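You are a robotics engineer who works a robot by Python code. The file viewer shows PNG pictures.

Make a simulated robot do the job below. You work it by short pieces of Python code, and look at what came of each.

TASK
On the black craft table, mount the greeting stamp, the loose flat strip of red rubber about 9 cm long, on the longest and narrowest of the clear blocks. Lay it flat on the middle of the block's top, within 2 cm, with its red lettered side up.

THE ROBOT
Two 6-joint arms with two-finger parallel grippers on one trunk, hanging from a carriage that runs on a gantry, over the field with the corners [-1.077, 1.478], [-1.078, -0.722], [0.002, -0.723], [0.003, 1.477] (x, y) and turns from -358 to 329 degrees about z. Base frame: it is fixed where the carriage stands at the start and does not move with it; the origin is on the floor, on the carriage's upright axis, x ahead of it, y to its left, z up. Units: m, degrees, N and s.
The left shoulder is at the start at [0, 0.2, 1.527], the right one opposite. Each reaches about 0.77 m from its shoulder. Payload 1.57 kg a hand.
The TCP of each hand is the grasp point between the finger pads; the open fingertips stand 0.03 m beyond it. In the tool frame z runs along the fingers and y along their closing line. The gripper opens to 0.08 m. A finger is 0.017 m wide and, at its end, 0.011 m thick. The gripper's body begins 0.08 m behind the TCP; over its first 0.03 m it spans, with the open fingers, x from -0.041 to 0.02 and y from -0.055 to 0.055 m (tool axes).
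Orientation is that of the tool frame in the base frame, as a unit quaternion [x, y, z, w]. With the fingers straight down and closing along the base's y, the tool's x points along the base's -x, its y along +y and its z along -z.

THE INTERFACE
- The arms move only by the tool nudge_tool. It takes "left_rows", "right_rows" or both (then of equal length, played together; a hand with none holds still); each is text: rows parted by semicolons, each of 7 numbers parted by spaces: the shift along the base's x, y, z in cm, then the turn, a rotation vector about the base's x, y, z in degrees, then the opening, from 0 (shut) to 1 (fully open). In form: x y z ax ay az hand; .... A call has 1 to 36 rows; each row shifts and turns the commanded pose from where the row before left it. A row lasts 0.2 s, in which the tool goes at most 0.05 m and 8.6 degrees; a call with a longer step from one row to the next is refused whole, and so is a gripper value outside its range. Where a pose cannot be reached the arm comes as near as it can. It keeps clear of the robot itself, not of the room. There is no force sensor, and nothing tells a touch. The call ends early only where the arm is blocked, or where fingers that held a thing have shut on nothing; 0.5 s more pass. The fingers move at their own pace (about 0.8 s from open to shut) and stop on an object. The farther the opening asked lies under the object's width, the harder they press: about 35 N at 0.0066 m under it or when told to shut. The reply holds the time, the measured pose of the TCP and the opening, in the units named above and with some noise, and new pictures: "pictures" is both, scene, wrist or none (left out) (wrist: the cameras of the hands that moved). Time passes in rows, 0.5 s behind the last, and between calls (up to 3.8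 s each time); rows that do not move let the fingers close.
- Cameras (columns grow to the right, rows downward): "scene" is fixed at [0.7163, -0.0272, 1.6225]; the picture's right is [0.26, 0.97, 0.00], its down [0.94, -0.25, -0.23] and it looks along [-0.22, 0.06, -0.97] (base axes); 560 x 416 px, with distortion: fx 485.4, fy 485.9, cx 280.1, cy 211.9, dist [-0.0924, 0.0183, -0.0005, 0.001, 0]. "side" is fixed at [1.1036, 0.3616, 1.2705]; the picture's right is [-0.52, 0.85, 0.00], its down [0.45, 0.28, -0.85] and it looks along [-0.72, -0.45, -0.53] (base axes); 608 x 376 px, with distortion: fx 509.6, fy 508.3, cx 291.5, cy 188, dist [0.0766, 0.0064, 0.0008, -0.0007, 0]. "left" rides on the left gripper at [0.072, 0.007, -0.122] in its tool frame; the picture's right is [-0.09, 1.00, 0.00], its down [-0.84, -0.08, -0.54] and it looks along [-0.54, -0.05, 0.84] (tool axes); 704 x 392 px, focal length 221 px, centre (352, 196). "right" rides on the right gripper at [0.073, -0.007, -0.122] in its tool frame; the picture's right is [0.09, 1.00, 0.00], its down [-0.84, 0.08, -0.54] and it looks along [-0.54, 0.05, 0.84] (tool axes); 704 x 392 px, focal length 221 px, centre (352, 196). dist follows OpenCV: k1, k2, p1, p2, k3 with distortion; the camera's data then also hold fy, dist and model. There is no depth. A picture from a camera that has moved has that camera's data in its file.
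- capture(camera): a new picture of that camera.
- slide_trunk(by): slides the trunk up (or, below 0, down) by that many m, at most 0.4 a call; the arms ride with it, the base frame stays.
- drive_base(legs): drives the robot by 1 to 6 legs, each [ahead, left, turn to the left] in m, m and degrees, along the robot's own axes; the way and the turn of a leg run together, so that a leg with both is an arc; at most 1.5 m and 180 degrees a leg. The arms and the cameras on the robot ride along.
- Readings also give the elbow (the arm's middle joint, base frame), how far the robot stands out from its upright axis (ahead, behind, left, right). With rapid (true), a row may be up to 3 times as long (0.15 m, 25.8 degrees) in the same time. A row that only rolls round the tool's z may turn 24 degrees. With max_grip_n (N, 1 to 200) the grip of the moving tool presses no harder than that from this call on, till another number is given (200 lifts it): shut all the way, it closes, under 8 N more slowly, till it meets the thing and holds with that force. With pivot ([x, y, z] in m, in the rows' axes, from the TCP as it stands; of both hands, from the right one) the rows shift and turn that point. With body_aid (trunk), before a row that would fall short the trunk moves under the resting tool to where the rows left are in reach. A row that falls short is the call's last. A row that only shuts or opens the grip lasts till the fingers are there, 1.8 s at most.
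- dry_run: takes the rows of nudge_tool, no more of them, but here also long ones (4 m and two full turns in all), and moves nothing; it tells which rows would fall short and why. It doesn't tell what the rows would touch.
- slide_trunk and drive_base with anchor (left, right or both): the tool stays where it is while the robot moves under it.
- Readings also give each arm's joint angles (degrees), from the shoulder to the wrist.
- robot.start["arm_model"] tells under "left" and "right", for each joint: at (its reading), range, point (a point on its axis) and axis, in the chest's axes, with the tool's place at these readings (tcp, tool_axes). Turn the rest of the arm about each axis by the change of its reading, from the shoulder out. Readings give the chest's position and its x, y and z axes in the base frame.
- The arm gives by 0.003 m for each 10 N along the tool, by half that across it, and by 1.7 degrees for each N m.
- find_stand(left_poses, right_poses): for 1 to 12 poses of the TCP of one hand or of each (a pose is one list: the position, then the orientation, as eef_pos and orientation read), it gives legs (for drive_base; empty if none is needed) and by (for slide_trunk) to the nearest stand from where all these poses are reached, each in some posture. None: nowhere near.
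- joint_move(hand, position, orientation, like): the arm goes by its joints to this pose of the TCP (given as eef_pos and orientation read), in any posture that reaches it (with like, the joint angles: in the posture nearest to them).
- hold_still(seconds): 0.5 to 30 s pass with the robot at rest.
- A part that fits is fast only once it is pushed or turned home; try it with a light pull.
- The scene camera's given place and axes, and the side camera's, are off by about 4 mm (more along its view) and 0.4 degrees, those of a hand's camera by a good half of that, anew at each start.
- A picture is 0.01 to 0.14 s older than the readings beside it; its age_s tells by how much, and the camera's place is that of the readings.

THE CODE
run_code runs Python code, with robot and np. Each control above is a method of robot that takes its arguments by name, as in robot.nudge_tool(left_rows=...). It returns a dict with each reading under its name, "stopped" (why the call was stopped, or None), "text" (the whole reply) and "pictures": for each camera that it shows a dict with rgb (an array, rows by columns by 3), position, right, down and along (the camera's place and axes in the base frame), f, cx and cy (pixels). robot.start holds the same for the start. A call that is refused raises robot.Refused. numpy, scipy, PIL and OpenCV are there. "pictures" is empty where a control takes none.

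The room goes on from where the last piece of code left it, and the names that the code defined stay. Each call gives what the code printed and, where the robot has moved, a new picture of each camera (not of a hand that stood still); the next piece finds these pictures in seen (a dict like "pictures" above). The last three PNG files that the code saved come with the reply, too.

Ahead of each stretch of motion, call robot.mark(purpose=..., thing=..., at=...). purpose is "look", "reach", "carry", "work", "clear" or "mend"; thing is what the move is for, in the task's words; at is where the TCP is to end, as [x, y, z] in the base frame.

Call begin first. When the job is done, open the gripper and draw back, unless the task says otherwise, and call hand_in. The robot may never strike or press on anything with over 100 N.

Request:
begin()

```text
The code runs in /workdir/runs/start0.
t: 0.0
left_eef_pos: [0.4018, 0.205, 0.9419]
left_orientation: [-0.001, 1.0, 0.0, 0.0]
left_gripper_width: 0.0797
left_joint angles: [0.8, 47.1, 0.0, 2.3, 0.0, -49.4, -0.8]
left_elbow: [0.2436, 0.2021, 1.3431]
right_eef_pos: [0.4255, -0.1694, 0.9707]
right_orientation: [0.0, 1.0, 0.0, 0.0]
right_gripper_width: 0.08
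right_joint angles: [-4.0, 49.9, 0.0, 5.1, 0.0, -55.0, 4.0]
right_elbow: [0.2534, -0.1814, 1.358]
trunk travel left (down, up): [-0.607, 0.029]
robot x, y, heading: [0.0007, -0.0014, -0.2]
stands out: [0.467, 0.094, 0.264, 0.267]
chest position: [-0.0006, 0.0002, 1.5264]
chest axes: [[1.0, 0.0, 0.0], [0.0, 1.0, 0.0], [0.0, 0.0, 1.0]]
at 0 s; pictures: scene, right, left, side
```

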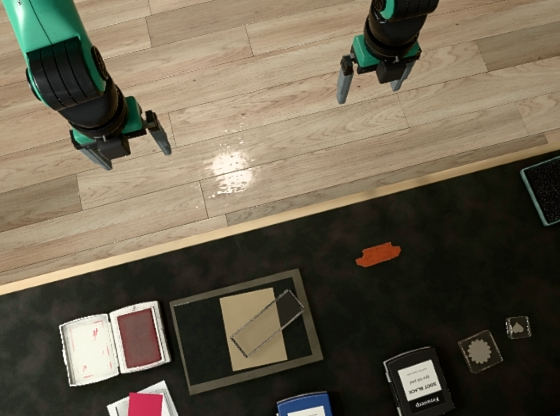

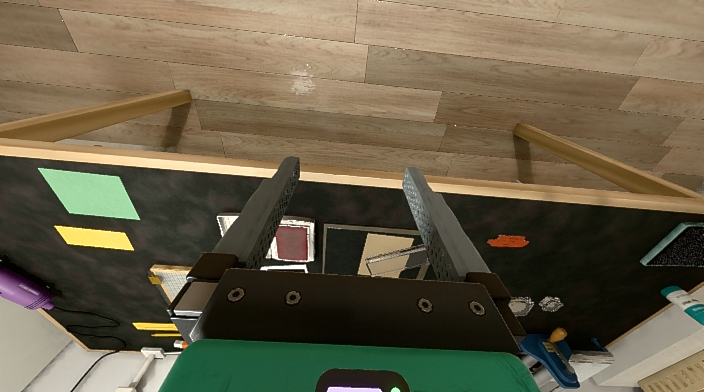

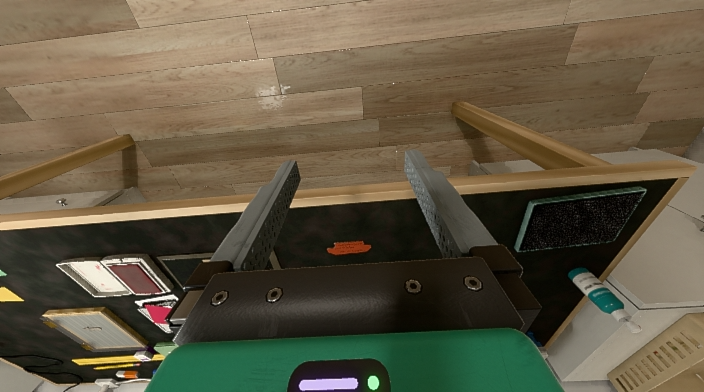

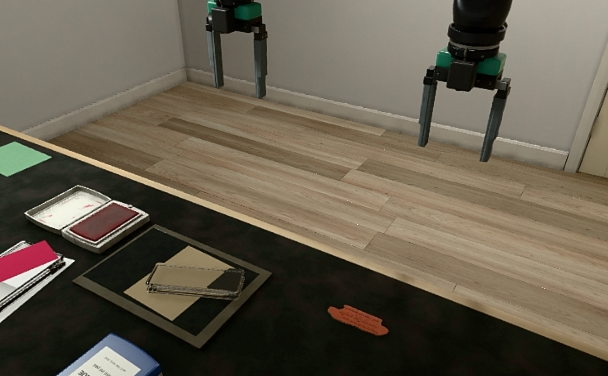

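```python
import cv2, pickle
from PIL import Image
S=robot.start
print({k:(v if k not in('pictures','text') else None) for k,v in S.items()})
P=S['pictures']
for k,v in P.items(): print(k,{a:b for a,b in v.items() if a!='rgb'})
def crop(p,box,sc,name):
    im=Image.fromarray(p['rgb'] if isinstance(p,dict) else p).crop(box); im=im.resize((im.width*sc,im.height*sc),Image.BICUBIC); im.save(name)
crop(P['scene'],(160,220,440,410),4,'a.png')
crop(P['side'],(120,230,420,360),4,'b.png')
crop(P['scene'],(340,230,420,280),12,'c.png')
```

```text
{'stopped': None, 'text': None, 't': 0.0, 'left_eef_pos': [0.4018, 0.205, 0.9419], 'left_orientation': [-0.001, 1.0, 0.0, 0.0], 'left_gripper_width': 0.0797, 'left_joint angles': [0.8, 47.1, 0.0, 2.3, 0.0, -49.4, -0.8], 'left_elbow': [0.2436, 0.2021, 1.3431], 'right_eef_pos': [0.4255, -0.1694, 0.9707], 'right_orientation': [0.0, 1.0, 0.0, 0.0], 'right_gripper_width': 0.08, 'right_joint angles': [-4.0, 49.9, 0.0, 5.1, 0.0, -55.0, 4.0], 'right_elbow': [0.2534, -0.1814, 1.358], 'trunk travel left (down, up)': [-0.607, 0.029], 'robot x, y, heading': [0.0007, -0.0014, -0.2], 'stands out': [0.467, 0.094, 0.264, 0.267], 'chest position': [-0.0006, 0.0002, 1.5264], 'chest axes': [[1.0, 0.0, 0.0], [0.0, 1.0, 0.0], [0.0, 0.0, 1.0]], 'pictures': None, 'arm_model': {'left': {'at': [0.78, 47.08, 0.0, 2.29, 0.0, -49.39, -0.78], 'range': [[-107.0, 107.0], [-66.0, 124.0], [0.0, 0.0], [2.0, 147.0], [-164.0, 164.0], [-55.0, 115.0], [-172.0, 172.0]], 'point': [[0.0, 0.1996, 0.0952], [0.0, 0.1996, 0.0], [0.0665, 0.2005, -0.0619], [0.2446, 0.2029, -0.1818], [0.2799, 0.2034, -0.2561], [0.4012, 0.205, -0.3602], [0.4012, 0.205, -0.4302]], 'axis': [[0.0, 0.0, 1.0], [0.0136, -0.9999, 0.0], [0.0, 0.0, 0.0], [0.0136, -0.9999, 0.0], [-0.7589, -0.0103, 0.6511], [0.0135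, -0.9999, 0.0], [0.0004, 0.0, 1.0]], 'slides': [False, False, False, False, False, False, False], 'tcp': [0.4011, 0.205, -0.5852], 'tool_axes': [[-1.0, 0.0, 0.0004], [0.0, 1.0, 0.0], [-0.0004, 0.0, -1.0]]}, 'right': {'at': [-4.05, 49.9, 0.0, 5.11, 0.0, -55.0, 4.05], 'range': [[-107.0, 107.0], [-66.0, 124.0], [0.0, 0.0], [2.0, 147.0], [-164.0, 164.0], [-55.0, 115.0], [-172.0, 172.0]], 'point': [[0.0, -0.1996, 0.0952], [0.0, -0.1996, 0.0], [0.0693, -0.1947, -0.0585], [0.2526, -0.1817, -0.1695], [0.295, -0.1787, -0.24], [0.4256, -0.1695, -0.3317], [0.4256, -0.1695, -0.4017]], 'axis': [[0.0, 0.0, -1.0], [0.0706, -0.9975, 0.0], [0.0, 0.0, 0.0], [0.0706, -0.9975, 0.0], [0.8172, 0.0578, -0.5734], [0.0706, -0.9975, 0.0], [0.0001, 0.0, -1.0]], 'slides': [False, False, False, False, False, False, False], 'tcp': [0.4256, -0.1695, -0.5567], 'tool_axes': [[-1.0, 0.0, -0.0001], [0.0, 1.0, 0.0], [0.0001, 0.0, -1.0]]}}}
scene {'position': array([ 0.7163, -0.0272,  1.6225]), 'right': array([0.2565, 0.9666, 0.    ]), 'down': array([ 0.9417, -0.2499, -0.2253]), 'along': array([-0.2178,  0.0578, -0.9743]), 'f': 485.4, 'cx': 280.1, 'cy': 211.9, 'fy': 485.9, 'dist': array([-0.0924,  0.0183, -0.0005,  0.001 ,  0.    ]), 'model': 'radial', 'age_s': 0.091}
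right {'position': array([ 0.3528, -0.1757,  1.0916]), 'right': array([-9.100e-02,  9.958e-01, -6.000e-04]), 'down': array([0.837 , 0.0768, 0.5417]), 'along': array([ 0.5395,  0.0487, -0.8406]), 'f': 220.6, 'cx': 352.0, 'cy': 196.0, 'age_s': 0.05}
left {'position': array([0.328 , 0.2114, 1.0626]), 'right': array([9.270e-02, 9.956e-01, 8.000e-04]), 'down': array([ 0.8364, -0.0783,  0.5426]), 'along': array([ 0.5403, -0.0496, -0.84  ]), 'f': 220.6, 'cx': 352.0, 'cy': 196.0, 'age_s': 0.037}
side {'position': array([1.1036, 0.3616, 1.2705]), 'right': array([-0.5238,  0.8518,  0.    ]), 'down': array([ 0.4493,  0.2763, -0.8496]), 'along': array([-0.7237, -0.445 , -0.5275]), 'f': 509.6, 'cx': 291.5, 'cy': 188.0, 'fy': 508.3, 'dist': array([ 0.0766,  0.0064,  0.0008, -0.0007,  0.    ]), 'model': 'radial', 'age_s': 0.065}
at 0 s; pictures: a.png, b.png, c.png
```

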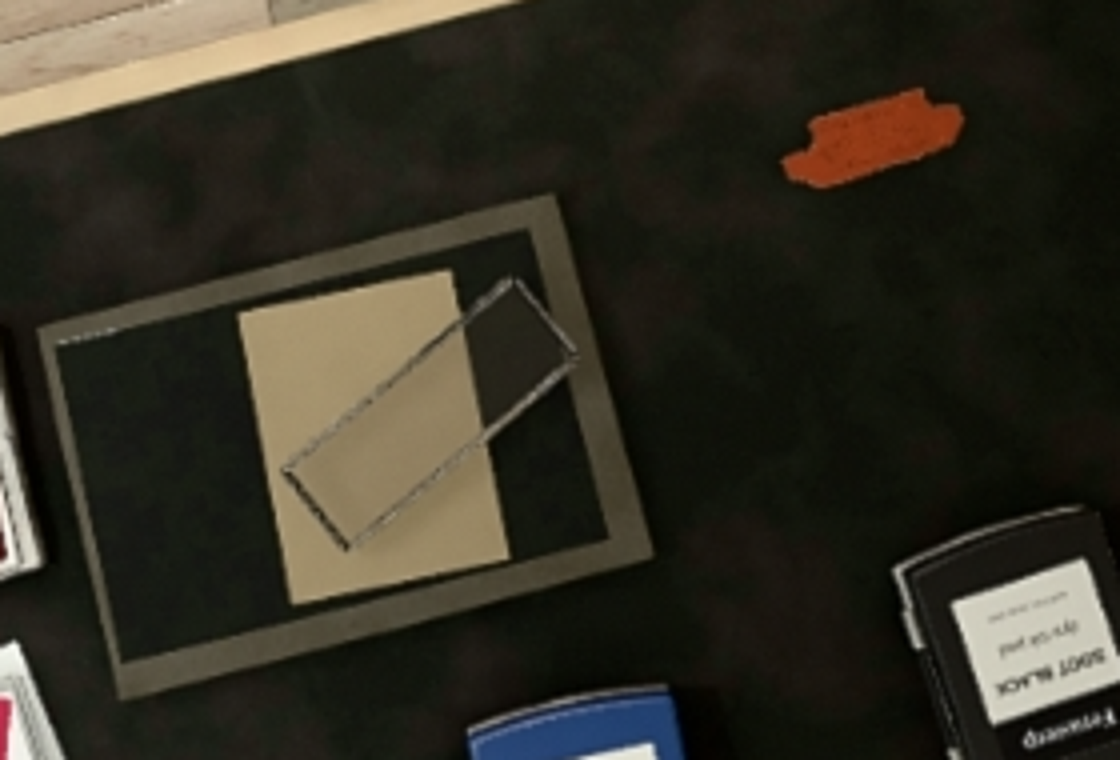

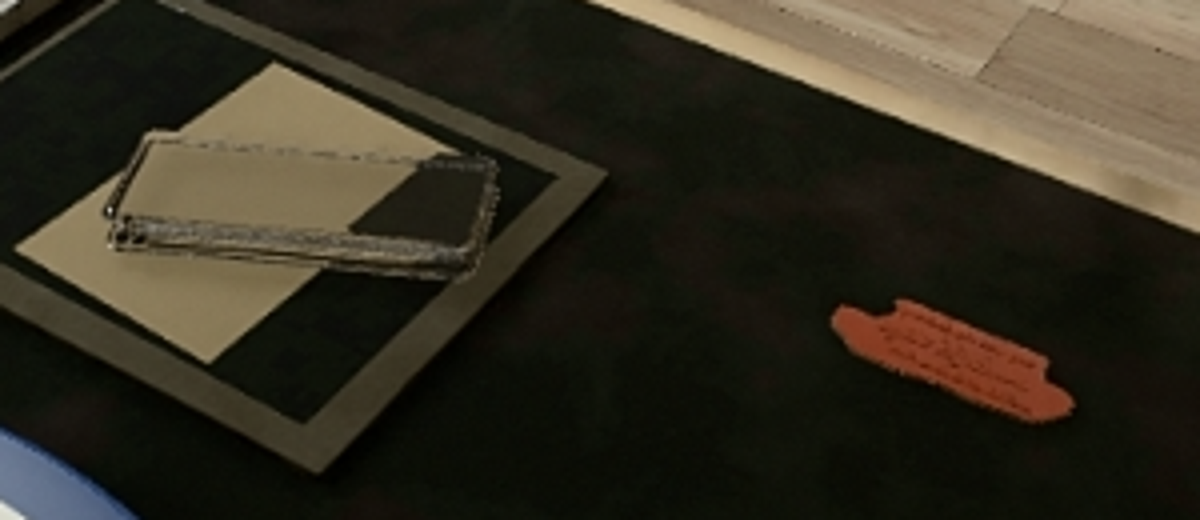

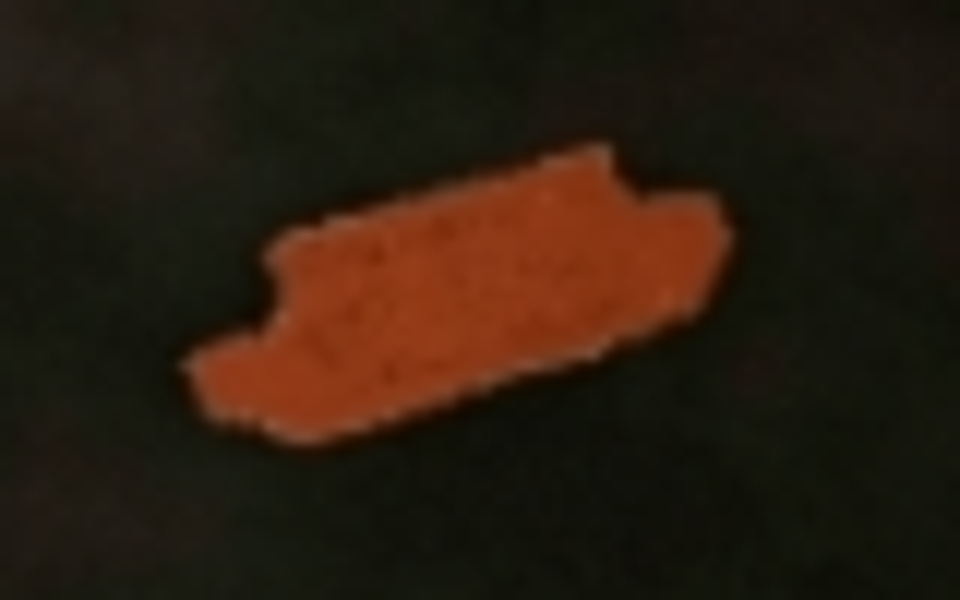

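```python
from scipy.spatial.transform import Rotation as Rot
from scipy.optimize import least_squares
def Kof(p): return np.array([[p['f'],0,p['cx']],[0,p.get('fy',p['f']),p['cy']],[0,0,1.]])
def Rof(p): return np.array([p['right'],p['down'],p['along']],float)
def ray(p,uv):
    n=cv2.undistortPoints(np.array([[uv]],float),Kof(p),np.array(p.get('dist',np.zeros(5)),float))[0,0]
    d=Rof(p).T@np.array([n[0],n[1],1]); return np.array(p['position'],float),d/np.linalg.norm(d)
def proj(p,X):
    X=np.atleast_2d(np.array(X,float)); c=(X-p['position'])@Rof(p).T
    return cv2.projectPoints(c,np.zeros(3),np.zeros(3),Kof(p),np.array(p.get('dist',np.zeros(5)),float))[0][:,0]
def onz(p,uv,z):
    o,d=ray(p,uv); return o+d*(z-o[2])/d[2]
def tri(obs):
    A=np.zeros((3,3));b=np.zeros(3)
    for p,uv in obs:
        o,d=ray(p,uv);M=np.eye(3)-np.outer(d,d);A+=M;b+=M@o
    X=np.linalg.solve(A,b)
    return X.round(4),[ (proj(p,X)[0]-uv).round(1) for p,uv in obs]
def avg(cam,n=6):
    ps=[]
    for i in range(n):
        r=robot.capture(camera=cam); ps.append(r['pictures'][cam])
    p=dict(ps[-1]); p['rgb']=np.mean([q['rgb'].astype(float) for q in ps],0).round().astype(np.uint8)
    for k in('position','right','down','along'): p[k]=np.mean([q[k] for q in ps],0)
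    return p
A={c:avg(c,4) for c in('scene','side','left','right')}
sc=lambda x,y:(160+x/4-.5,220+y/4-.5)
sd=lambda x,y:(120+x/4-.5,230+y/4-.5)
for n,a,b in [('frame NE',(555,194),(608,173)),('frame SE',(654,556),(319,474)),('card NW',(238,314),(274,62)),('card SW',(292,604),(14,248)),('card SE',(510,558),(209,364)),('stamp tl',(812,120),(899,299)),('stamp tr',(922,88),(1047,358)),('stampL',(781,161),(836,308)),('blk',(284,468),(150,132)),('blk2',(515,278),(497,159)),('blk3',(578,357),(470,250)),('blk4',(348,550),(107,213))]:
    print(n,tri([(A['scene'],sc(*a)),(A['side'],sd(*b))]))
crop(A['left'],(300,220,400,270),10,'a.png')
crop(A['right'],(310,210,580,330),5,'b.png')
crop(A['side'],(135,250,255,310),10,'c.png')
```

```text
frame NE (array([0.6289, 0.0312, 0.7628]), [array([ 1. , -1.5]), array([-2.1,  0.4])])
frame SE (array([0.7903, 0.0307, 0.7611]), [array([ 0.8, -1.4]), array([-2.2,  0.4])])
card NW (array([ 0.6443, -0.1172,  0.7647]), [array([ 0.9, -1.5]), array([-2. ,  0.3])])
card SW (array([ 0.7699, -0.1244,  0.764 ]), [array([ 0.6, -1.3]), array([-1.8,  0.2])])
card SE (array([ 0.7749, -0.0293,  0.7627]), [array([ 0.7, -1.4]), array([-2.1,  0.4])])
stamp tl (array([0.627 , 0.1513, 0.7598]), [array([ 0.8, -1.1]), array([-1.7,  0.4])])
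stamp tr (array([0.6256, 0.2047, 0.7595]), [array([ 1.2, -1.4]), array([-2.3,  0.5])])
stampL (array([0.6405, 0.1334, 0.7575]), [array([ 1. , -1.4]), array([-2.1,  0.5])])
blk (array([ 0.7137, -0.1121,  0.7813]), [array([ 0.7, -1.4]), array([-1.8,  0.2])])
blk2 (array([0.6608, 0.0041, 0.7809]), [array([ 1.2, -1.8]), array([-2.5,  0.5])])
blk3 (array([0.7001, 0.0215, 0.7771]), [array([ 1.1, -1.8]), array([-2.5,  0.5])])
blk4 (array([ 0.7531, -0.0941,  0.7813]), [array([ 0.8, -1.5]), array([-2.1,  0.3])])
at 0 s; pictures: a.png, b.png, c.png
```

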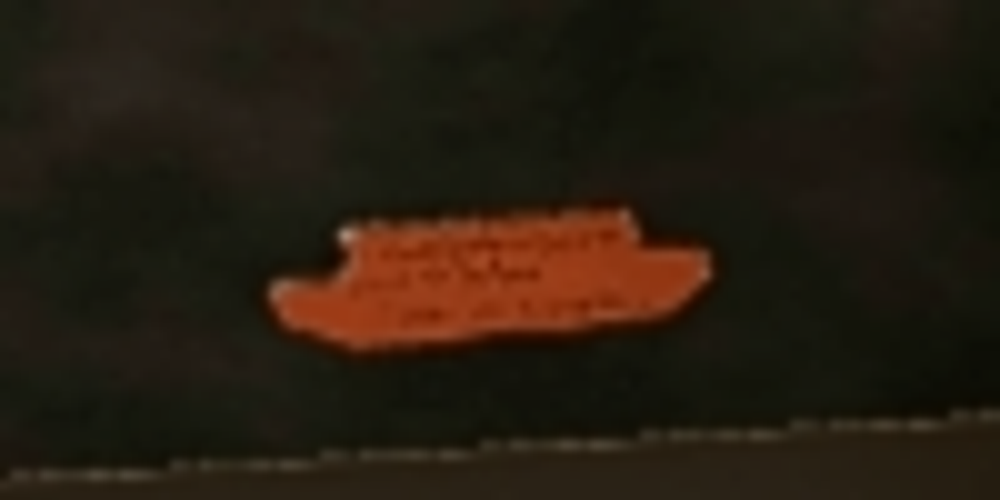

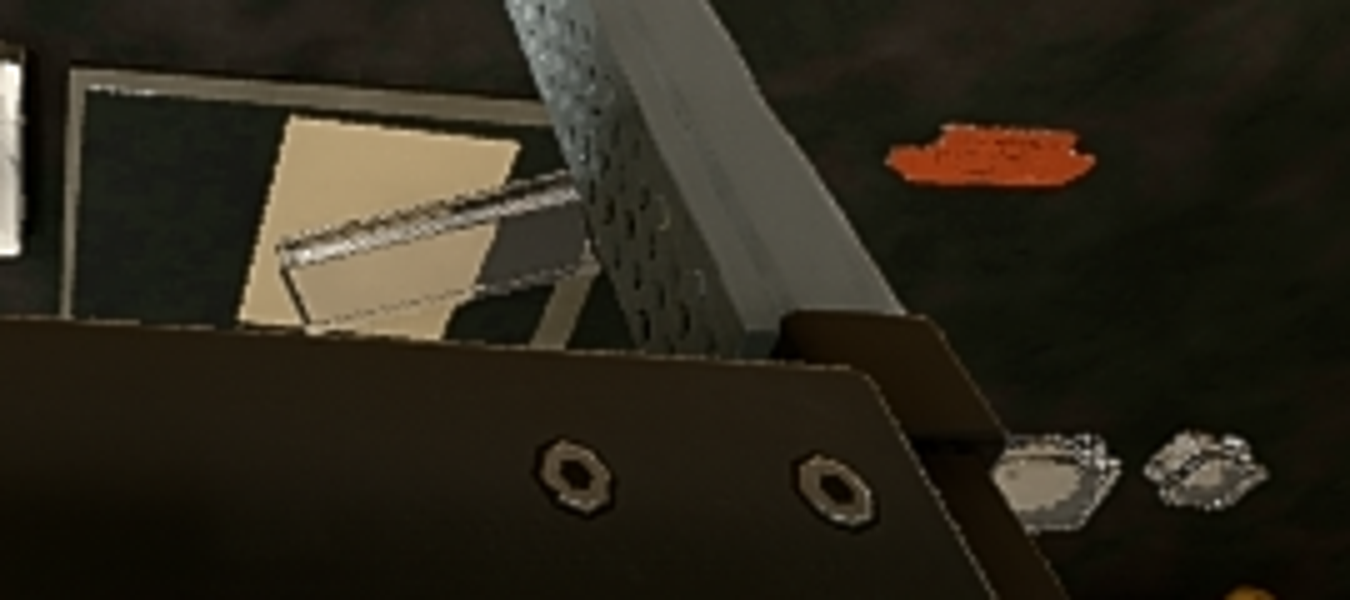

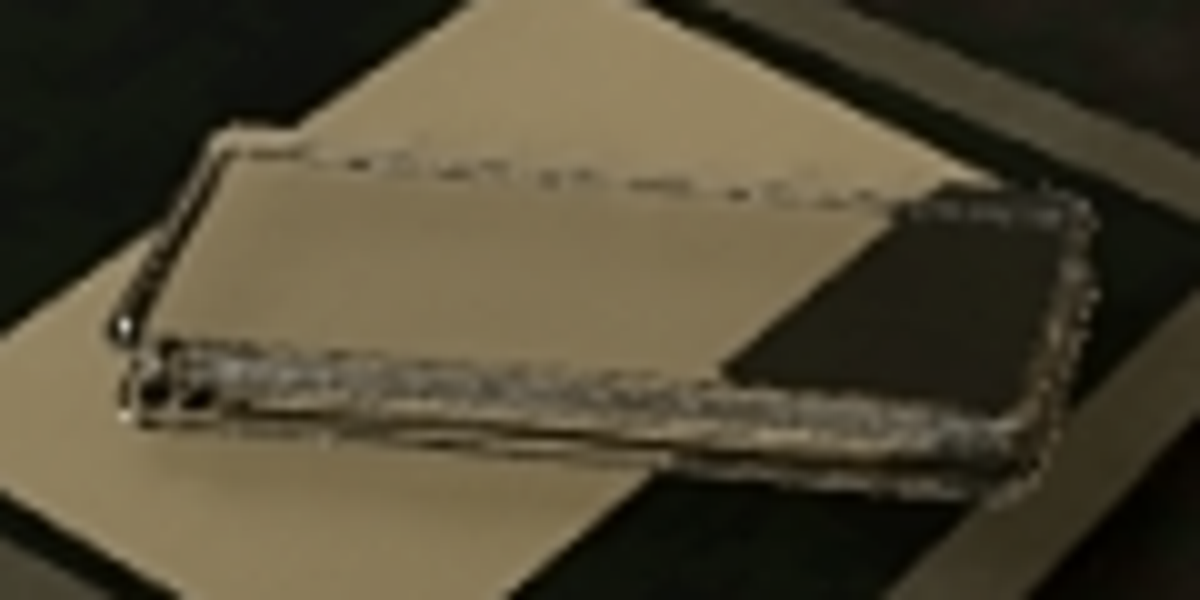

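```python
crop(A['left'],(0,230,240,392),5,'a.png')
crop(A['scene'],(440,290,560,400),8,'b.png')
crop(A['right'],(110,200,340,392),5,'c.png')
R0=Rot.from_quat([0,1,0,0])
def ori(yaw,alpha=0,beta=0):
    # yaw: azimuth of the closing line; alpha: lean toward -long axis; beta: lean outward
    return Rot.from_euler('z',yaw,degrees=True)*Rot.from_euler('y',-beta,degrees=True)*Rot.from_euler('x',-alpha,degrees=True)*Rot.from_euler('z',-90,degrees=True)*R0
print(ori(0).as_matrix().round(2), ori(0,10,5).as_matrix().round(2))
def pose(tip,R): return list(np.array(tip)-0.03*R.as_matrix()[:,2])+list(R.as_quat())
for al,b1,b2 in[(0,0,0),(0,1,8),(0,2,10),(10,1,5),(20,0,0),(20,1,1)]:
    p1=pose([0.642,0.177,0.757],ori(1,al,b1));p2=pose([0.707,-0.045,0.781],ori(24.5,al,b2))
    for nm,ps in(('pick',[p1]),('place',[p2]),('both',[p1,p2])):
        try:
            r=robot.find_stand(left_poses=[[float(x) for x in p] for p in ps]); print(al,b1,b2,nm,r['text'] if r else r)
        except Exception as e: print(e)
```

```text
[[-0.  1.  0.]
 [ 1.  0.  0.]
 [ 0.  0. -1.]] [[ 0.02  1.    0.09]
 [ 0.98  0.   -0.17]
 [-0.17  0.09 -0.98]]
0 0 0 pick legs: None
by: None
0 0 0 place legs: None
by: None
0 0 0 both legs: None
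by: None
0 1 8 pick legs: None
by: None
0 1 8 place legs: None
by: None
0 1 8 both legs: None
by: None
0 2 10 pick legs: None
by: None
0 2 10 place legs: None
by: None
0 2 10 both legs: None
by: None
10 1 5 pick legs: None
by: None
10 1 5 place legs: None
by: None
10 1 5 both legs: None
by: None
20 0 0 pick legs: None
by: None
20 0 0 place legs: None
by: None
20 0 0 both legs: None
by: None
20 1 1 pick legs: None
by: None
20 1 1 place legs: None
by: None
20 1 1 both legs: None
by: None
at 0 s; pictures: scene, side, a.png, b.png, c.png
```

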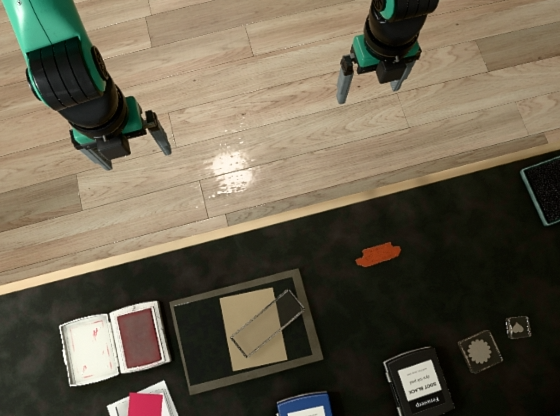

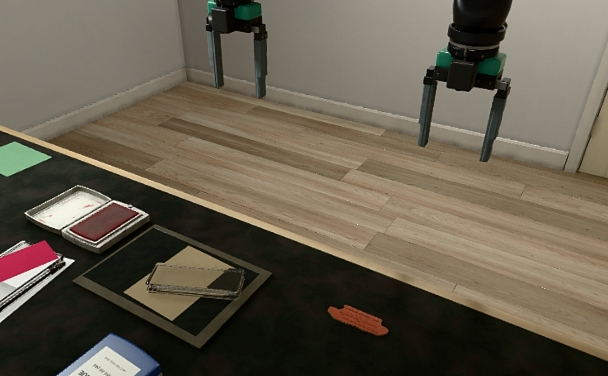

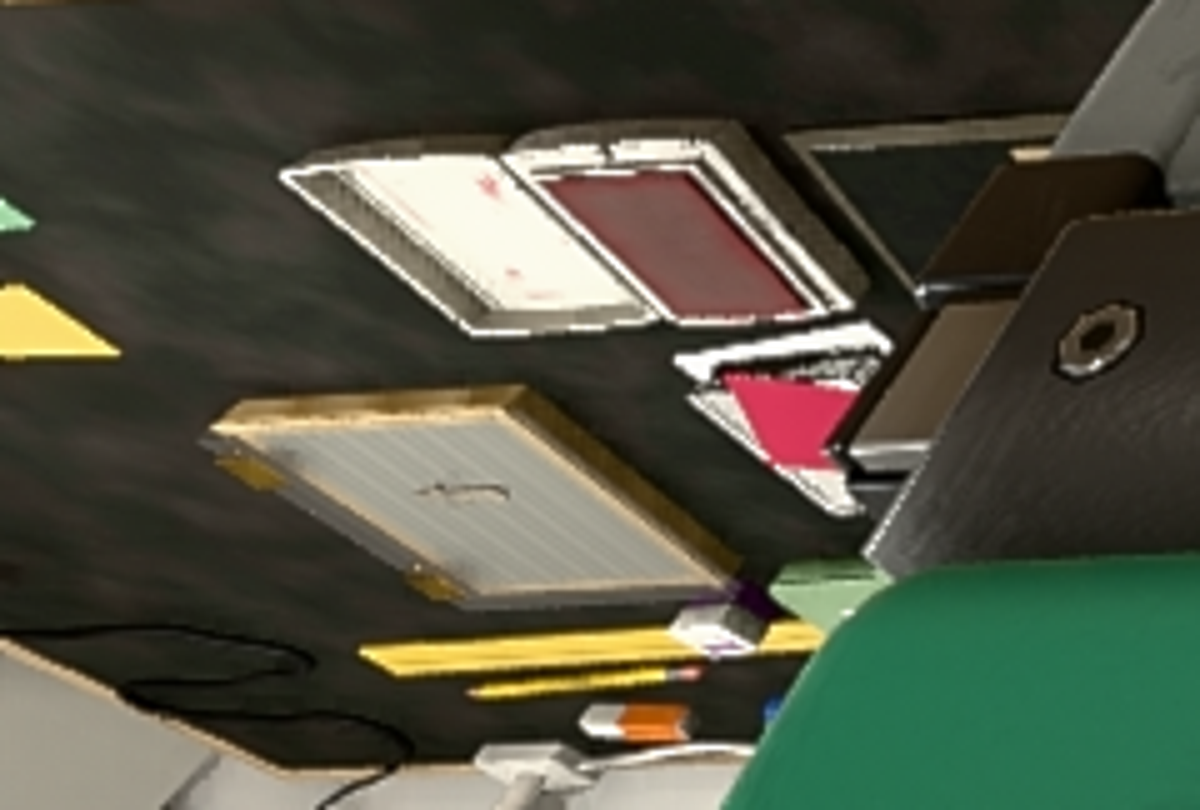

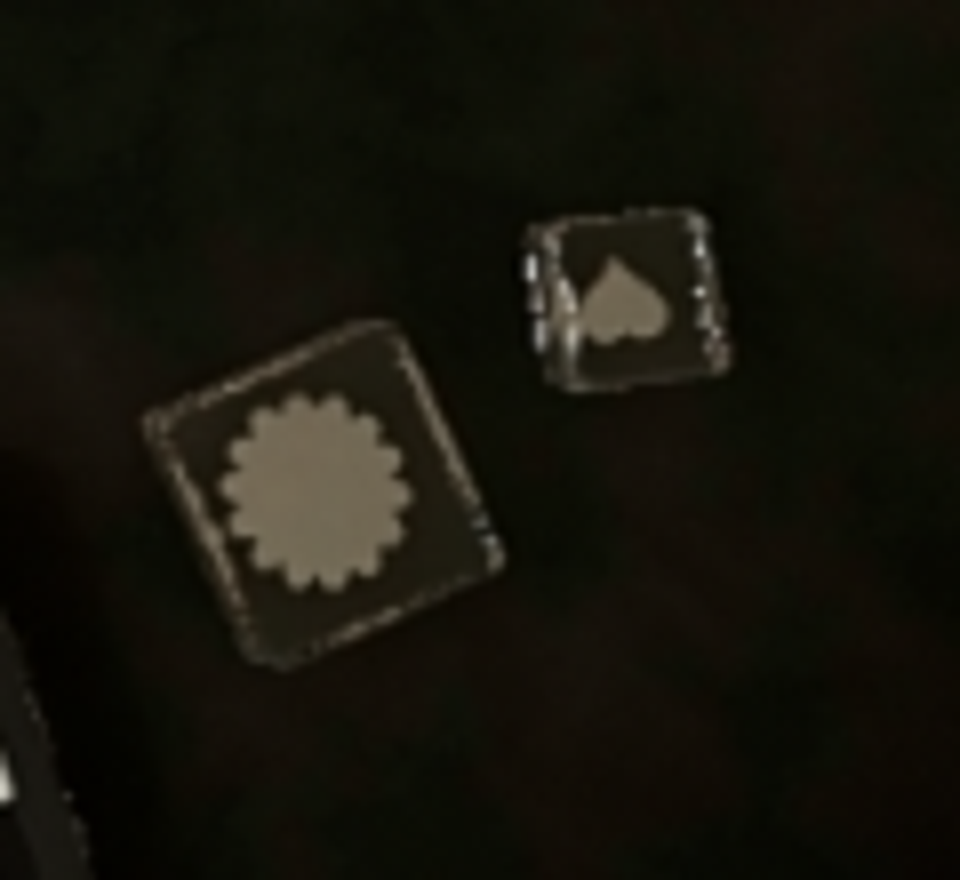

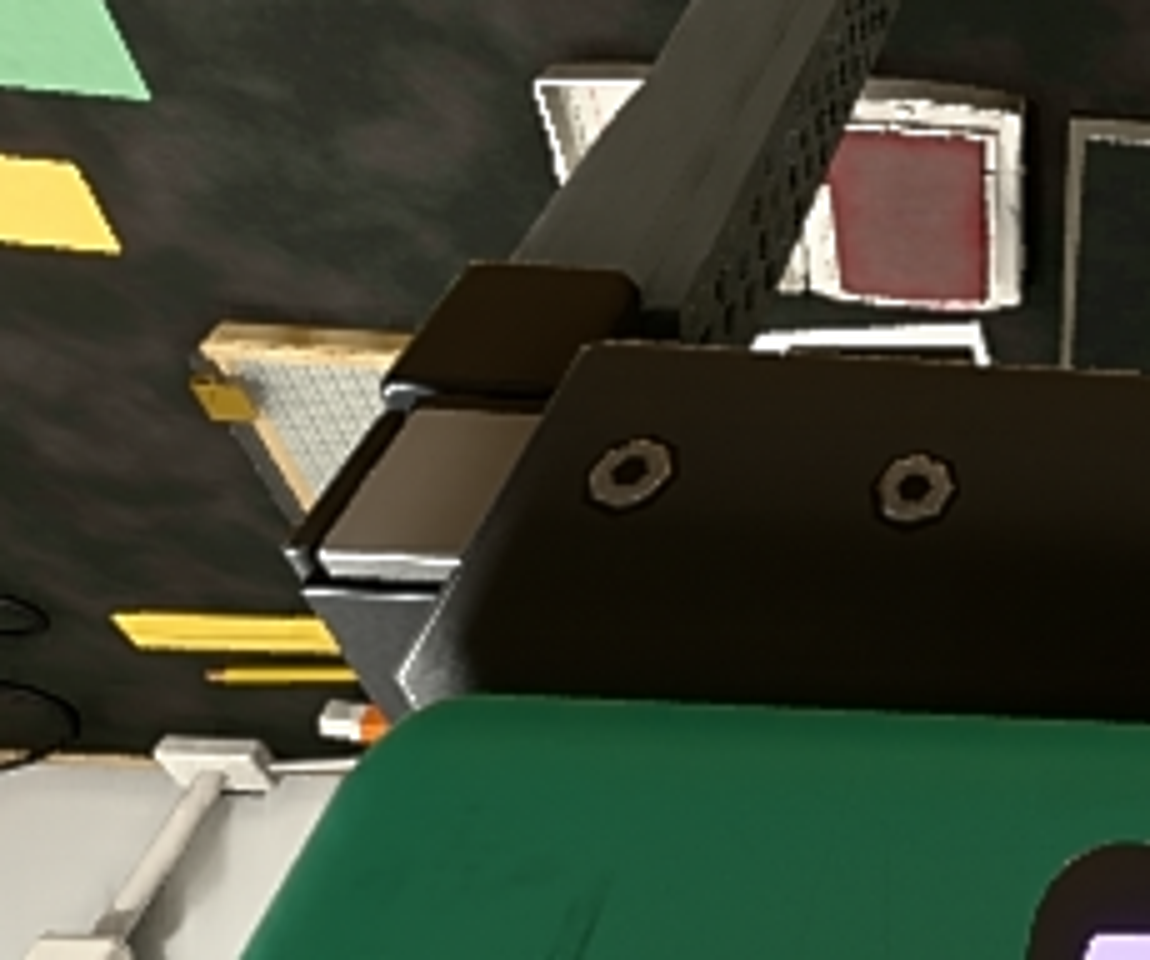

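```python
M=S['arm_model']['left']
def fk(q,M=M):
    R=np.array(M['tool_axes'],float).T; p=np.array(M['tcp'],float)
    for i in range(6,-1,-1):
        ax=np.array(M['axis'][i],float)
        if np.linalg.norm(ax)<.5: continue
        Q=Rot.from_rotvec(ax/np.linalg.norm(ax)*np.radians(q[i]-M['at'][i])).as_matrix(); c=np.array(M['point'][i])
        p=c+Q@(p-c); R=Q@R
    return p,R
print(fk([90,53,0,2,0,-55,-90]))
for al,b,x in[(0,0,0.5),(0,0,0.55),(0,0,0.6),(0,0,0.62),(0,5,.642),(0,10,.642),(0,20,.642),(0,30,.642),(30,0,.642),(-30,0,.642),(40,0,.642),(-20,0,.642)]:
    p1=pose([x,0.177,0.757],ori(1,al,b))
    r=robot.find_stand(left_poses=[[float(x) for x in p1]]); print(al,b,x,r['text'].replace('\n',' '))
    r=robot.find_stand(right_poses=[[float(x) for x in p1]]); print('   right',r['text'].replace('\n',' '))
# reach limit with straight-down fingers, as the controller sees it
for dx,dz in[(3,3.5),(3.4,4),(3.8,4.5)]:
    print(robot.dry_run(left_rows=f"{dx} 0 {dz} 0 0 0 1")['text'])
```

```text
(array([ 2.14990273e-05,  6.35045357e-01, -5.42775146e-01]), array([[-1.00000008e+00, -4.83922068e-07, -1.52153558e-05],
       [-4.83147699e-07,  9.99999999e-01, -5.08964558e-05],
       [ 1.52153804e-05, -5.08964444e-05, -1.00000008e+00]]))
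0 0 0.5 legs: [[0.0, 0.15, 0.0], [0.0, 0.0, -90.0]] by: -0.1
   right legs: [[0.0, 0.225, 0.0], [0.0, 0.0, 90.0]] by: -0.1
0 0 0.55 legs: None by: None
   right legs: None by: None
0 0 0.6 legs: None by: None
   right legs: None by: None
0 0 0.62 legs: None by: None
   right legs: None by: None
0 5 0.642 legs: None by: None
   right legs: None by: None
0 10 0.642 legs: None by: None
   right legs: None by: None
0 20 0.642 legs: [[0.0, 0.525, 0.0], [0.0, 0.0, -90.0]] by: -0.6
   right legs: None by: None
0 30 0.642 legs: [[0.0, 0.3, 0.0], [0.0, 0.0, -60.0]] by: -0.4
   right legs: [[0.0, 0.075, 0.0], [0.0, 0.0, 60.0]] by: -0.5
30 0 0.642 legs: None by: None
   right legs: [[0.0, 0.225, 0.0], [0.0, 0.0, 90.0]] by: -0.4
-30 0 0.642 legs: [[0.0, 0.0, -90.0]] by: -0.4
   right legs: [[0.0, 0.0, 90.0]] by: -0.4
40 0 0.642 legs: None by: None
   right legs: [[0.0, 0.375, 0.0], [0.0, 0.0, 90.0]] by: -0.5
-20 0 0.642 legs: [[0.0, 0.0, -60.0]] by: -0.4
   right legs: [[0.0, 0.075, 0.0], [0.0, 0.0, 90.0]] by: -0.4
every row is in reach
every row is in reach
left hand would fall short: row 1 (row 1: joint 3, 5 at its end (1 is at the shoulder); short by 0.004 m and 0.0 degrees; no clear posture reaches the last pose from here; it does with the tool turned by [21.0, -21.0, 0.0] degrees about the base axes; with body_aid the robot looks for a place from which the rows are in reach)
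at 0 s; pictures: scene, side
```

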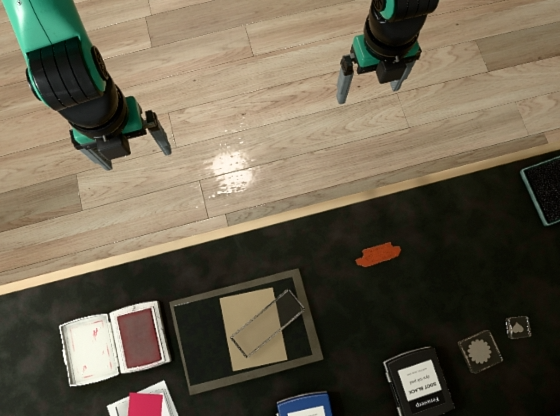

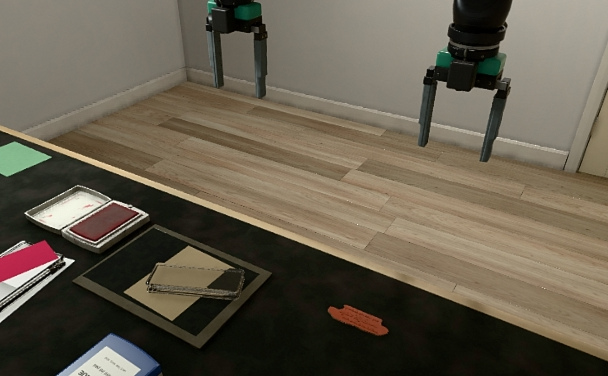

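```python
for r_ in["0 0 -0.3 0 0 0 1","0 0 -1 0 0 0 1","0 0 -3 0 0 0 1","0 0 1 0 0 0 1","0 0 3 0 0 0 1","0 0 0 0 0 -90 1"]:
    print(r_,robot.dry_run(left_rows=r_)['text'])
crop(A['side'],(405,60,525,175),9,'a.png')
crop(A['scene'],(325,30,435,115),10,'b.png')
crop(A['left'],(255,140,455,220),7,'c.png')
pL=np.array(S['left_eef_pos']);RL=Rot.from_quat(S['left_orientation']).as_matrix()
for sy in(-1,1):
  for y in(.04,.051):
    for x in(.0085,-.0085):
        X=pL+RL@np.array([x,sy*y,.03])
        print(x,sy*y,((proj(A['left'],X)[0]+.5-(255,140))*7).round(),((proj(A['side'],X)[0]+.5-(405,60))*9).round(),((proj(A['scene'],X)[0]+.5-(325,30))*10).round())
```

```text
0 0 -0.3 0 0 0 1 every row is in reach
0 0 -1 0 0 0 1 left hand would fall short: row 1 (row 1: joint 5 at its end (1 is at the shoulder); short by 0.004 m and 0.0 degrees; no clear posture reaches the last pose from here; it does with the tool turned by [0.0, -30.0, 0.0] degrees about the base axes; with body_aid the robot looks for a place from which the rows are in reach)
0 0 -3 0 0 0 1 left hand would fall short: row 1 (row 1: joint 5 at its end (1 is at the shoulder); short by 0.023 m and 0.0 degrees; no clear posture reaches the last pose from here; with body_aid the robot looks for a place from which the rows are in reach)
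0 0 1 0 0 0 1 left hand would fall short: row 1 (row 1: joint 3 at its end (1 is at the shoulder); short by 0.009 m and 0.0 degrees; no clear posture reaches the last pose from here; it does with the tool turned by [21.0, -21.0, 0.0] degrees about the base axes; with body_aid the robot looks for a place from which the rows are in reach)
0 0 3 0 0 0 1 left hand would fall short: row 1 (row 1: joint 3 at its end (1 is at the shoulder); short by 0.029 m and 0.0 degrees; no clear posture reaches the last pose from here; it does with the tool turned by [21.0, -21.0, 0.0] degrees about the base axes; with body_aid the robot looks for a place from which the rows are in reach)
0 0 0 0 0 -90 1 every row is in reach
0.0085 -0.04 [304. 175.] [175. 757.] [198. 626.]
-0.0085 -0.04 [338. 313.] [141. 796.] [229. 720.]
0.0085 -0.051 [202. 184.] [113. 742.] [132. 642.]
-0.0085 -0.051 [242. 321.] [ 78. 780.] [163. 736.]
0.0085 0.04 [1062.  108.] [655. 871.] [668. 514.]
-0.0085 0.04 [1056.  253.] [627. 914.] [702. 606.]
0.0085 0.051 [1169.   98.] [726. 888.] [732. 499.]
-0.0085 0.051 [1158.  244.] [698. 931.] [766. 591.]
at 0 s; pictures: scene, side, a.png, b.png, c.png
```

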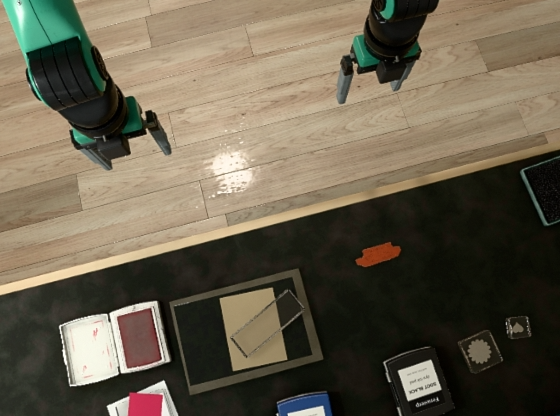

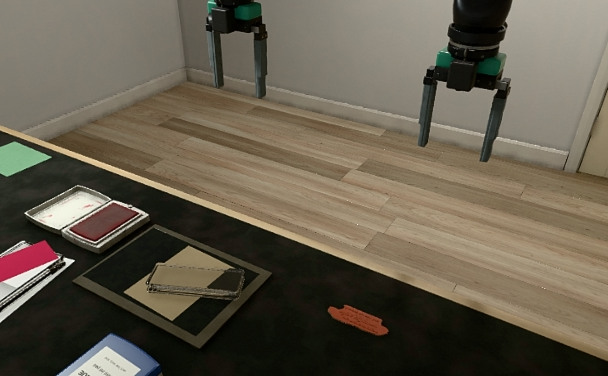

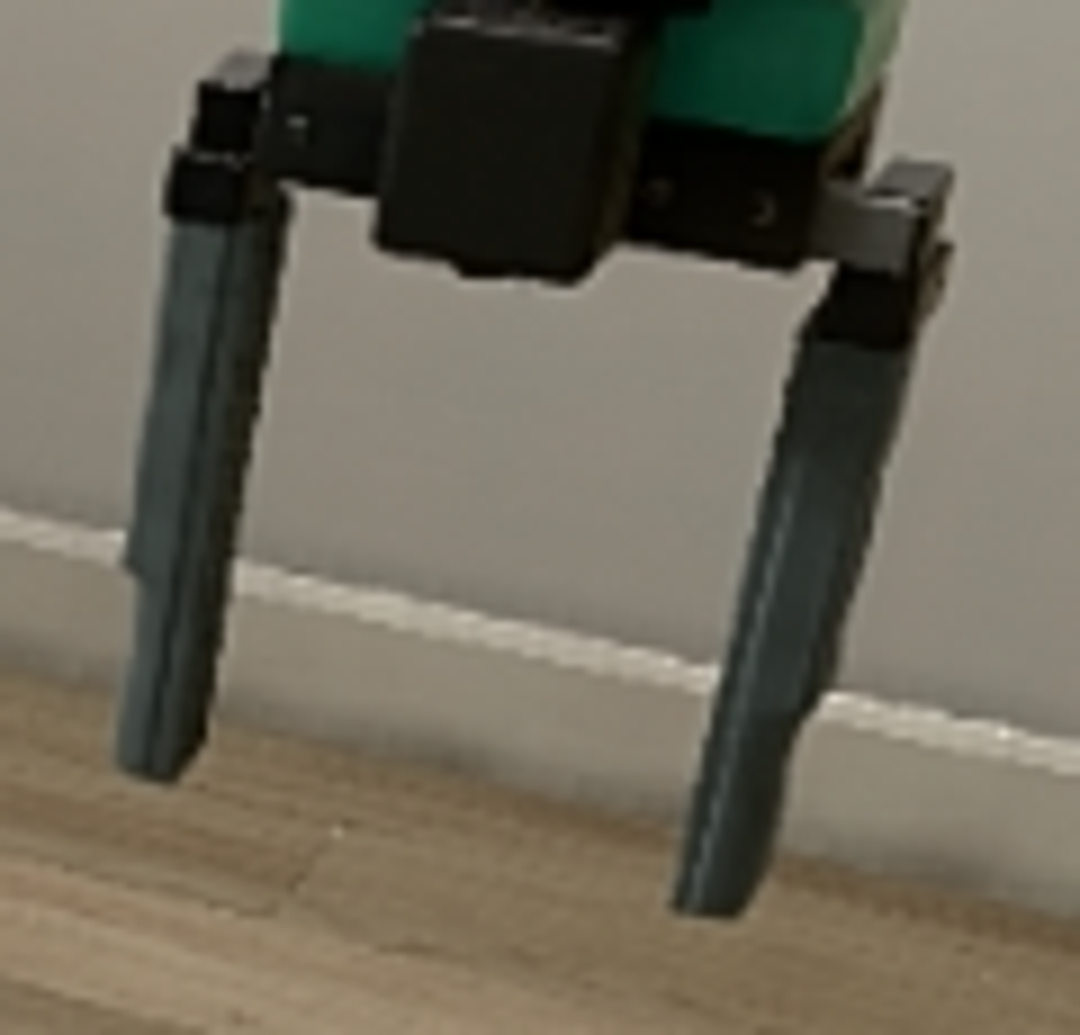

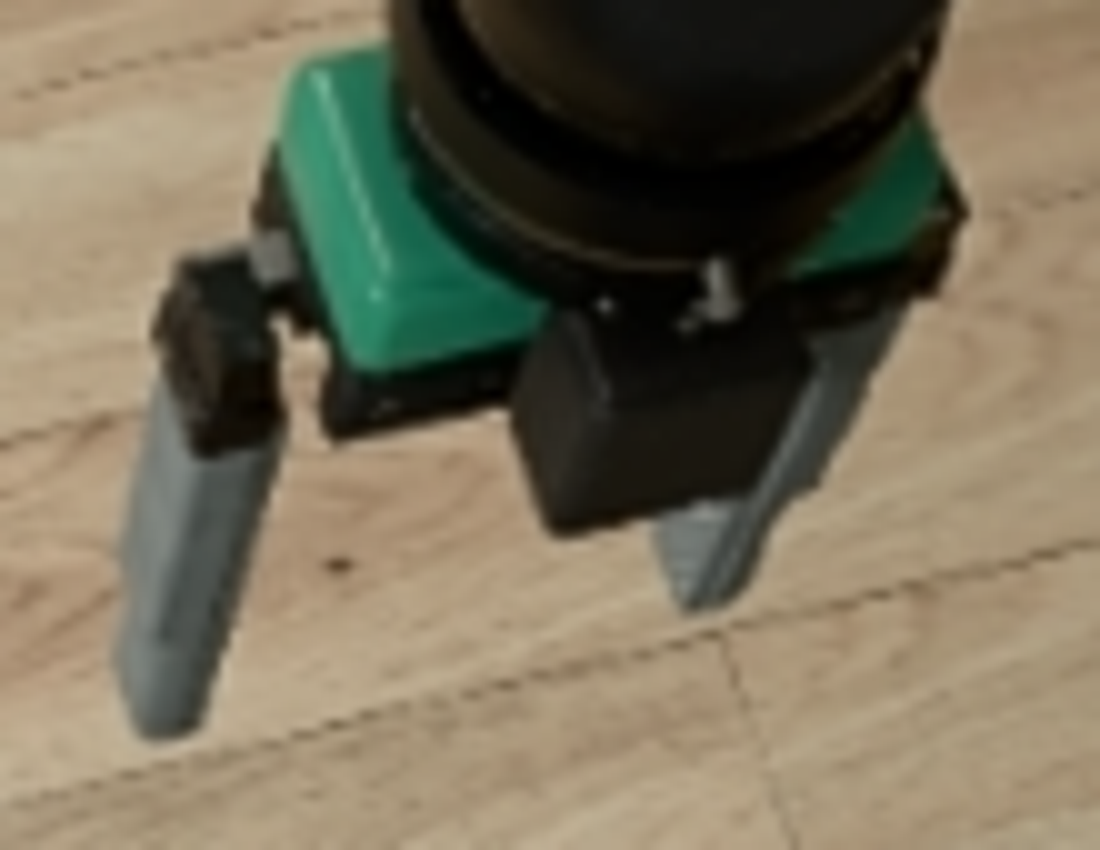

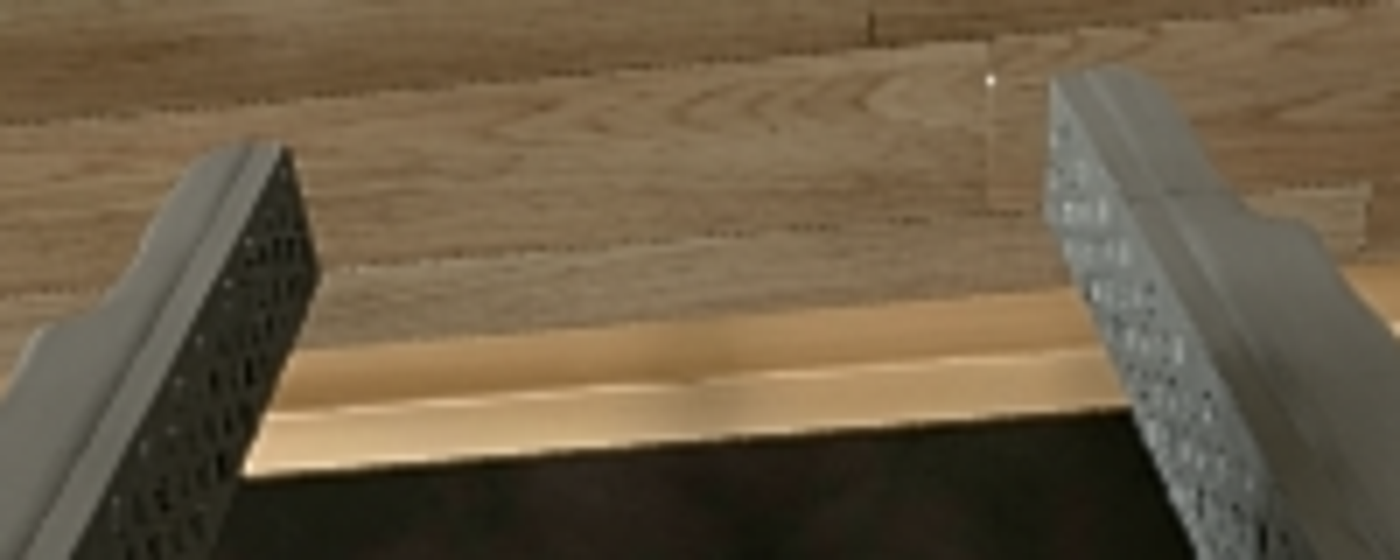

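```python
lf=lambda x,y:(300+x/10-.5,220+y/10-.5)
rt=lambda x,y:(310+x/5-.5,210+y/5-.5)
l2=lambda x,y:(x/5-.5,230+y/5-.5)
pts={'frNE':dict(scene=sc(555,194),side=sd(608,173)),'frSE':dict(scene=sc(654,556),side=sd(319,474)),
'frNW':dict(scene=sc(37,327),right=rt(71,68),left=l2(783,135)),
'cNW':dict(scene=sc(238,314),side=sd(274,62),right=rt(289,116)),
'cNE':dict(scene=sc(451,269),right=rt(519,143)),
'cSW':dict(scene=sc(292,604),side=sd(14,248)),'cSE':dict(scene=sc(510,558),side=sd(209,364)),
'stl':dict(scene=sc(809,120),side=sd(897,299),left=lf(341,228),right=rt(944,126)),
'str':dict(scene=sc(922,88),side=sd(1048,358),left=lf(631,211),right=rt(1078,132)),
'b1':dict(scene=sc(282,468),side=sd(150,130),right=rt(281,268)),
'b4':dict(scene=sc(348,550),side=sd(104,215),right=rt(309,332))}
known=[]
for (x,y),uv in [((.0085,-.04),(289,146)),((-.0085,-.04),(322,277)),((.0085,.04),(1051,77)),((-.0085,.04),(1045,215))]:
    known.append(('left',pL+RL@np.array([x,y,.03]),(255+uv[0]/7-.5,140+uv[1]/7-.5)))
for (x,y),uv in [((.0085,-.04),(206,744)),((-.0085,-.04),(174,785)),((-.0085,.04),(669,910))]:
    known.append(('side',pL+RL@np.array([x,y,.03]),(405+uv[0]/9-.5,60+uv[1]/9-.5)))
for (x,y),uv in [((-.0085,-.04),(200,732)),((-.0085,.04),(683,615))]:
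    known.append(('scene',pL+RL@np.array([x,y,.03]),(325+uv[0]/10-.5,30+uv[1]/10-.5)))
def adj(p,d):
    q=dict(p);R=Rof(p); R2=Rot.from_rotvec(d[3:]).as_matrix()@R
    q['position']=p['position']+R.T@d[:3]; q['right'],q['down'],q['along']=R2; return q
cams=['scene','side','left','right'];names=list(pts)
x0=np.r_[np.zeros(24),np.concatenate([tri([(A[c],uv) for c,uv in pts[n].items()])[0] for n in names])]
def res(x):
    C={c:adj(A[c],x[6*i:6*i+6]) for i,c in enumerate(cams)};r=[]
    for j,n in enumerate(names):
        for c,uv in pts[n].items(): r+=list((proj(C[c],x[24+3*j:27+3*j])[0]-uv)/.5)
    for c,X,uv in known: r+=list((proj(C[c],X)[0]-uv)/.8)
    for i in range(4):
        s=1 if i<2 else .6
        r+=list(x[6*i:6*i+3]/(.004*s))+list(x[6*i+3:6*i+6]/np.radians(.4*s))
    return np.array(r)
sol=least_squares(res,x0,x_scale=.001);print(sol.cost)
D={c:sol.x[6*i:6*i+6] for i,c in enumerate(cams)}
for c in cams: print(c,(D[c][:3]*1000).round(1),np.degrees(D[c][3:]).round(2))
for j,n in enumerate(names): print(n,sol.x[24+3*j:27+3*j].round(4))
C={c:adj(A[c],D[c]) for c in cams}
def ik(p,R,q0):
    idx=[0,1,3,4,5,6];lo=np.array(M['range'])[idx,0];hi=np.array(M['range'])[idx,1]
    def full(x): q=np.zeros(7);q[idx]=x;return q
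    def f(x):
        pp,RR=fk(full(x));return np.r_[(pp-p)*1000,np.degrees(Rot.from_matrix(RR@R.T).as_rotvec())*5]
    s=least_squares(f,np.clip(np.array(q0,float)[idx],lo+1e-3,hi-1e-3),bounds=(lo,hi));return full(s.x),np.linalg.norm(s.fun)
Rh=Rot.from_euler('z',-90,degrees=True).as_matrix()
from scipy.optimize import minimize
def maxreach(R,j4=3,j6=-54):
    def g(x):
        p,RR=fk([x[0],x[1],0,j4,x[2],j6,x[3]]);return Rh@(p+.03*RR[:,2]),Rh@RR
    s=minimize(lambda x:-g(x)[0][0]*1000,[90,53,0,-80],constraints={'type':'eq','fun':lambda x:np.degrees(Rot.from_matrix(g(x)[1]@R.as_matrix().T).as_rotvec())},method='SLSQP')
    return g(s.x)[0].round(4),s.x.round(1)
for al in(0,8,12,16,20):
    print(al,'pick',maxreach(ori(1,al,0),2,-55),maxreach(ori(1,al,1),2,-55)[0])
    for b in(0,4,8): print('    place',b,maxreach(ori(24.5,al,b),2,-55))
```

```text
8.865734028886116
scene [ 1.8 -0.4 -0.4] [-0.04 -0.1  -0.01]
side [-1.7  0.1  3.1] [0.14 0.19 0.2 ]
left [1.4 3.1 0.4] [ 0.12 -0.01 -0.06]
right [ 1.1 -0.4 -2.4] [-0.01 -0.21  0.09]
frNE [0.631  0.0321 0.7635]
frSE [0.792  0.0322 0.7624]
frNW [ 0.6298 -0.203   0.7636]
cNW [ 0.6463 -0.116   0.7639]
cNE [ 0.6513 -0.021   0.7644]
cSW [ 0.7718 -0.1229  0.7636]
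cSE [ 0.7767 -0.0277  0.7633]
stl [0.6288 0.1503 0.7604]
str [0.6275 0.205  0.7615]
b1 [ 0.7153 -0.1113  0.7811]
b4 [ 0.7555 -0.093   0.7805]
0 pick (array([ 0.6351,  0.    , -0.5728]), array([ 90.,  53.,   0., -89.])) [ 6.450e-01  2.000e-04 -5.651e-01]
    place 0 (array([ 0.6351,  0.    , -0.5728]), array([ 90. ,  53. ,   0. , -65.5]))
    place 4 (array([ 0.6705,  0.0158, -0.5437]), array([ 91.1,  56.7,  -1.9, -65.5]))
    place 8 (array([ 0.7041,  0.0298, -0.5121]), array([ 91.8,  60.3,  -3.8, -65.4]))
8 pick (array([ 0.6366, -0.0795, -0.566 ]), array([ 84.2,  53.6,   9.7, -88.8])) [ 0.6464 -0.0782 -0.5585]
    place 0 (array([ 0.6675, -0.0692, -0.5422]), array([ 85.3,  56.6,   8.5, -65.5]))
    place 4 (array([ 0.701 , -0.0508, -0.5135]), array([ 86.9,  60.1,   6.4, -66. ]))
    place 8 (array([ 0.7326, -0.0341, -0.4821]), array([ 88.1,  63.6,   4.4, -66.3]))
12 pick (array([ 0.6373, -0.1186, -0.5584]), array([ 81.5,  54.1,  14.5, -88.7])) [ 0.647  -0.1168 -0.5511]
    place 0 (array([ 0.683 , -0.101 , -0.5232]), array([ 83.5,  58.6,  12.6, -65.7]))
    place 4 (array([ 0.7153, -0.0814, -0.495 ]), array([ 85.2,  61.9,  10.4, -66.4]))
    place 8 (array([ 0.7457, -0.0634, -0.4641]), array([ 86.6,  65.4,   8.4, -67. ]))
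16 pick (array([ 0.6382, -0.157 , -0.5481]), array([ 78.8,  54.9,  19.2, -88.6])) [ 0.6477 -0.1548 -0.541 ]
    place 0 (array([ 0.6979, -0.1307, -0.5021]), array([ 81.9,  60.6,  16.5, -66. ]))
    place 4 (array([ 0.7289, -0.1101, -0.4746]), array([ 83.7,  63.9,  14.3, -66.9]))
    place 8 (array([ 0.758 , -0.0909, -0.4444]), array([ 85.3,  67.2,  12.4, -67.8]))
20 pick (array([ 0.639 , -0.1944, -0.5352]), array([ 76.2,  55.9,  23.8, -88.5])) [ 0.6483 -0.1918 -0.5284]
    place 0 (array([ 0.7122, -0.1583, -0.4792]), array([ 80.6,  62.7,  20.3, -66.4]))
    place 4 (array([ 0.7417, -0.1367, -0.4526]), array([ 82.5,  65.8,  18.2, -67.6]))
    place 8 (array([ 0.7695, -0.1165, -0.4232]), array([ 84.2,  68.9,  16.3, -68.6]))
at 0 s; pictures: none, as the robot has not moved
```

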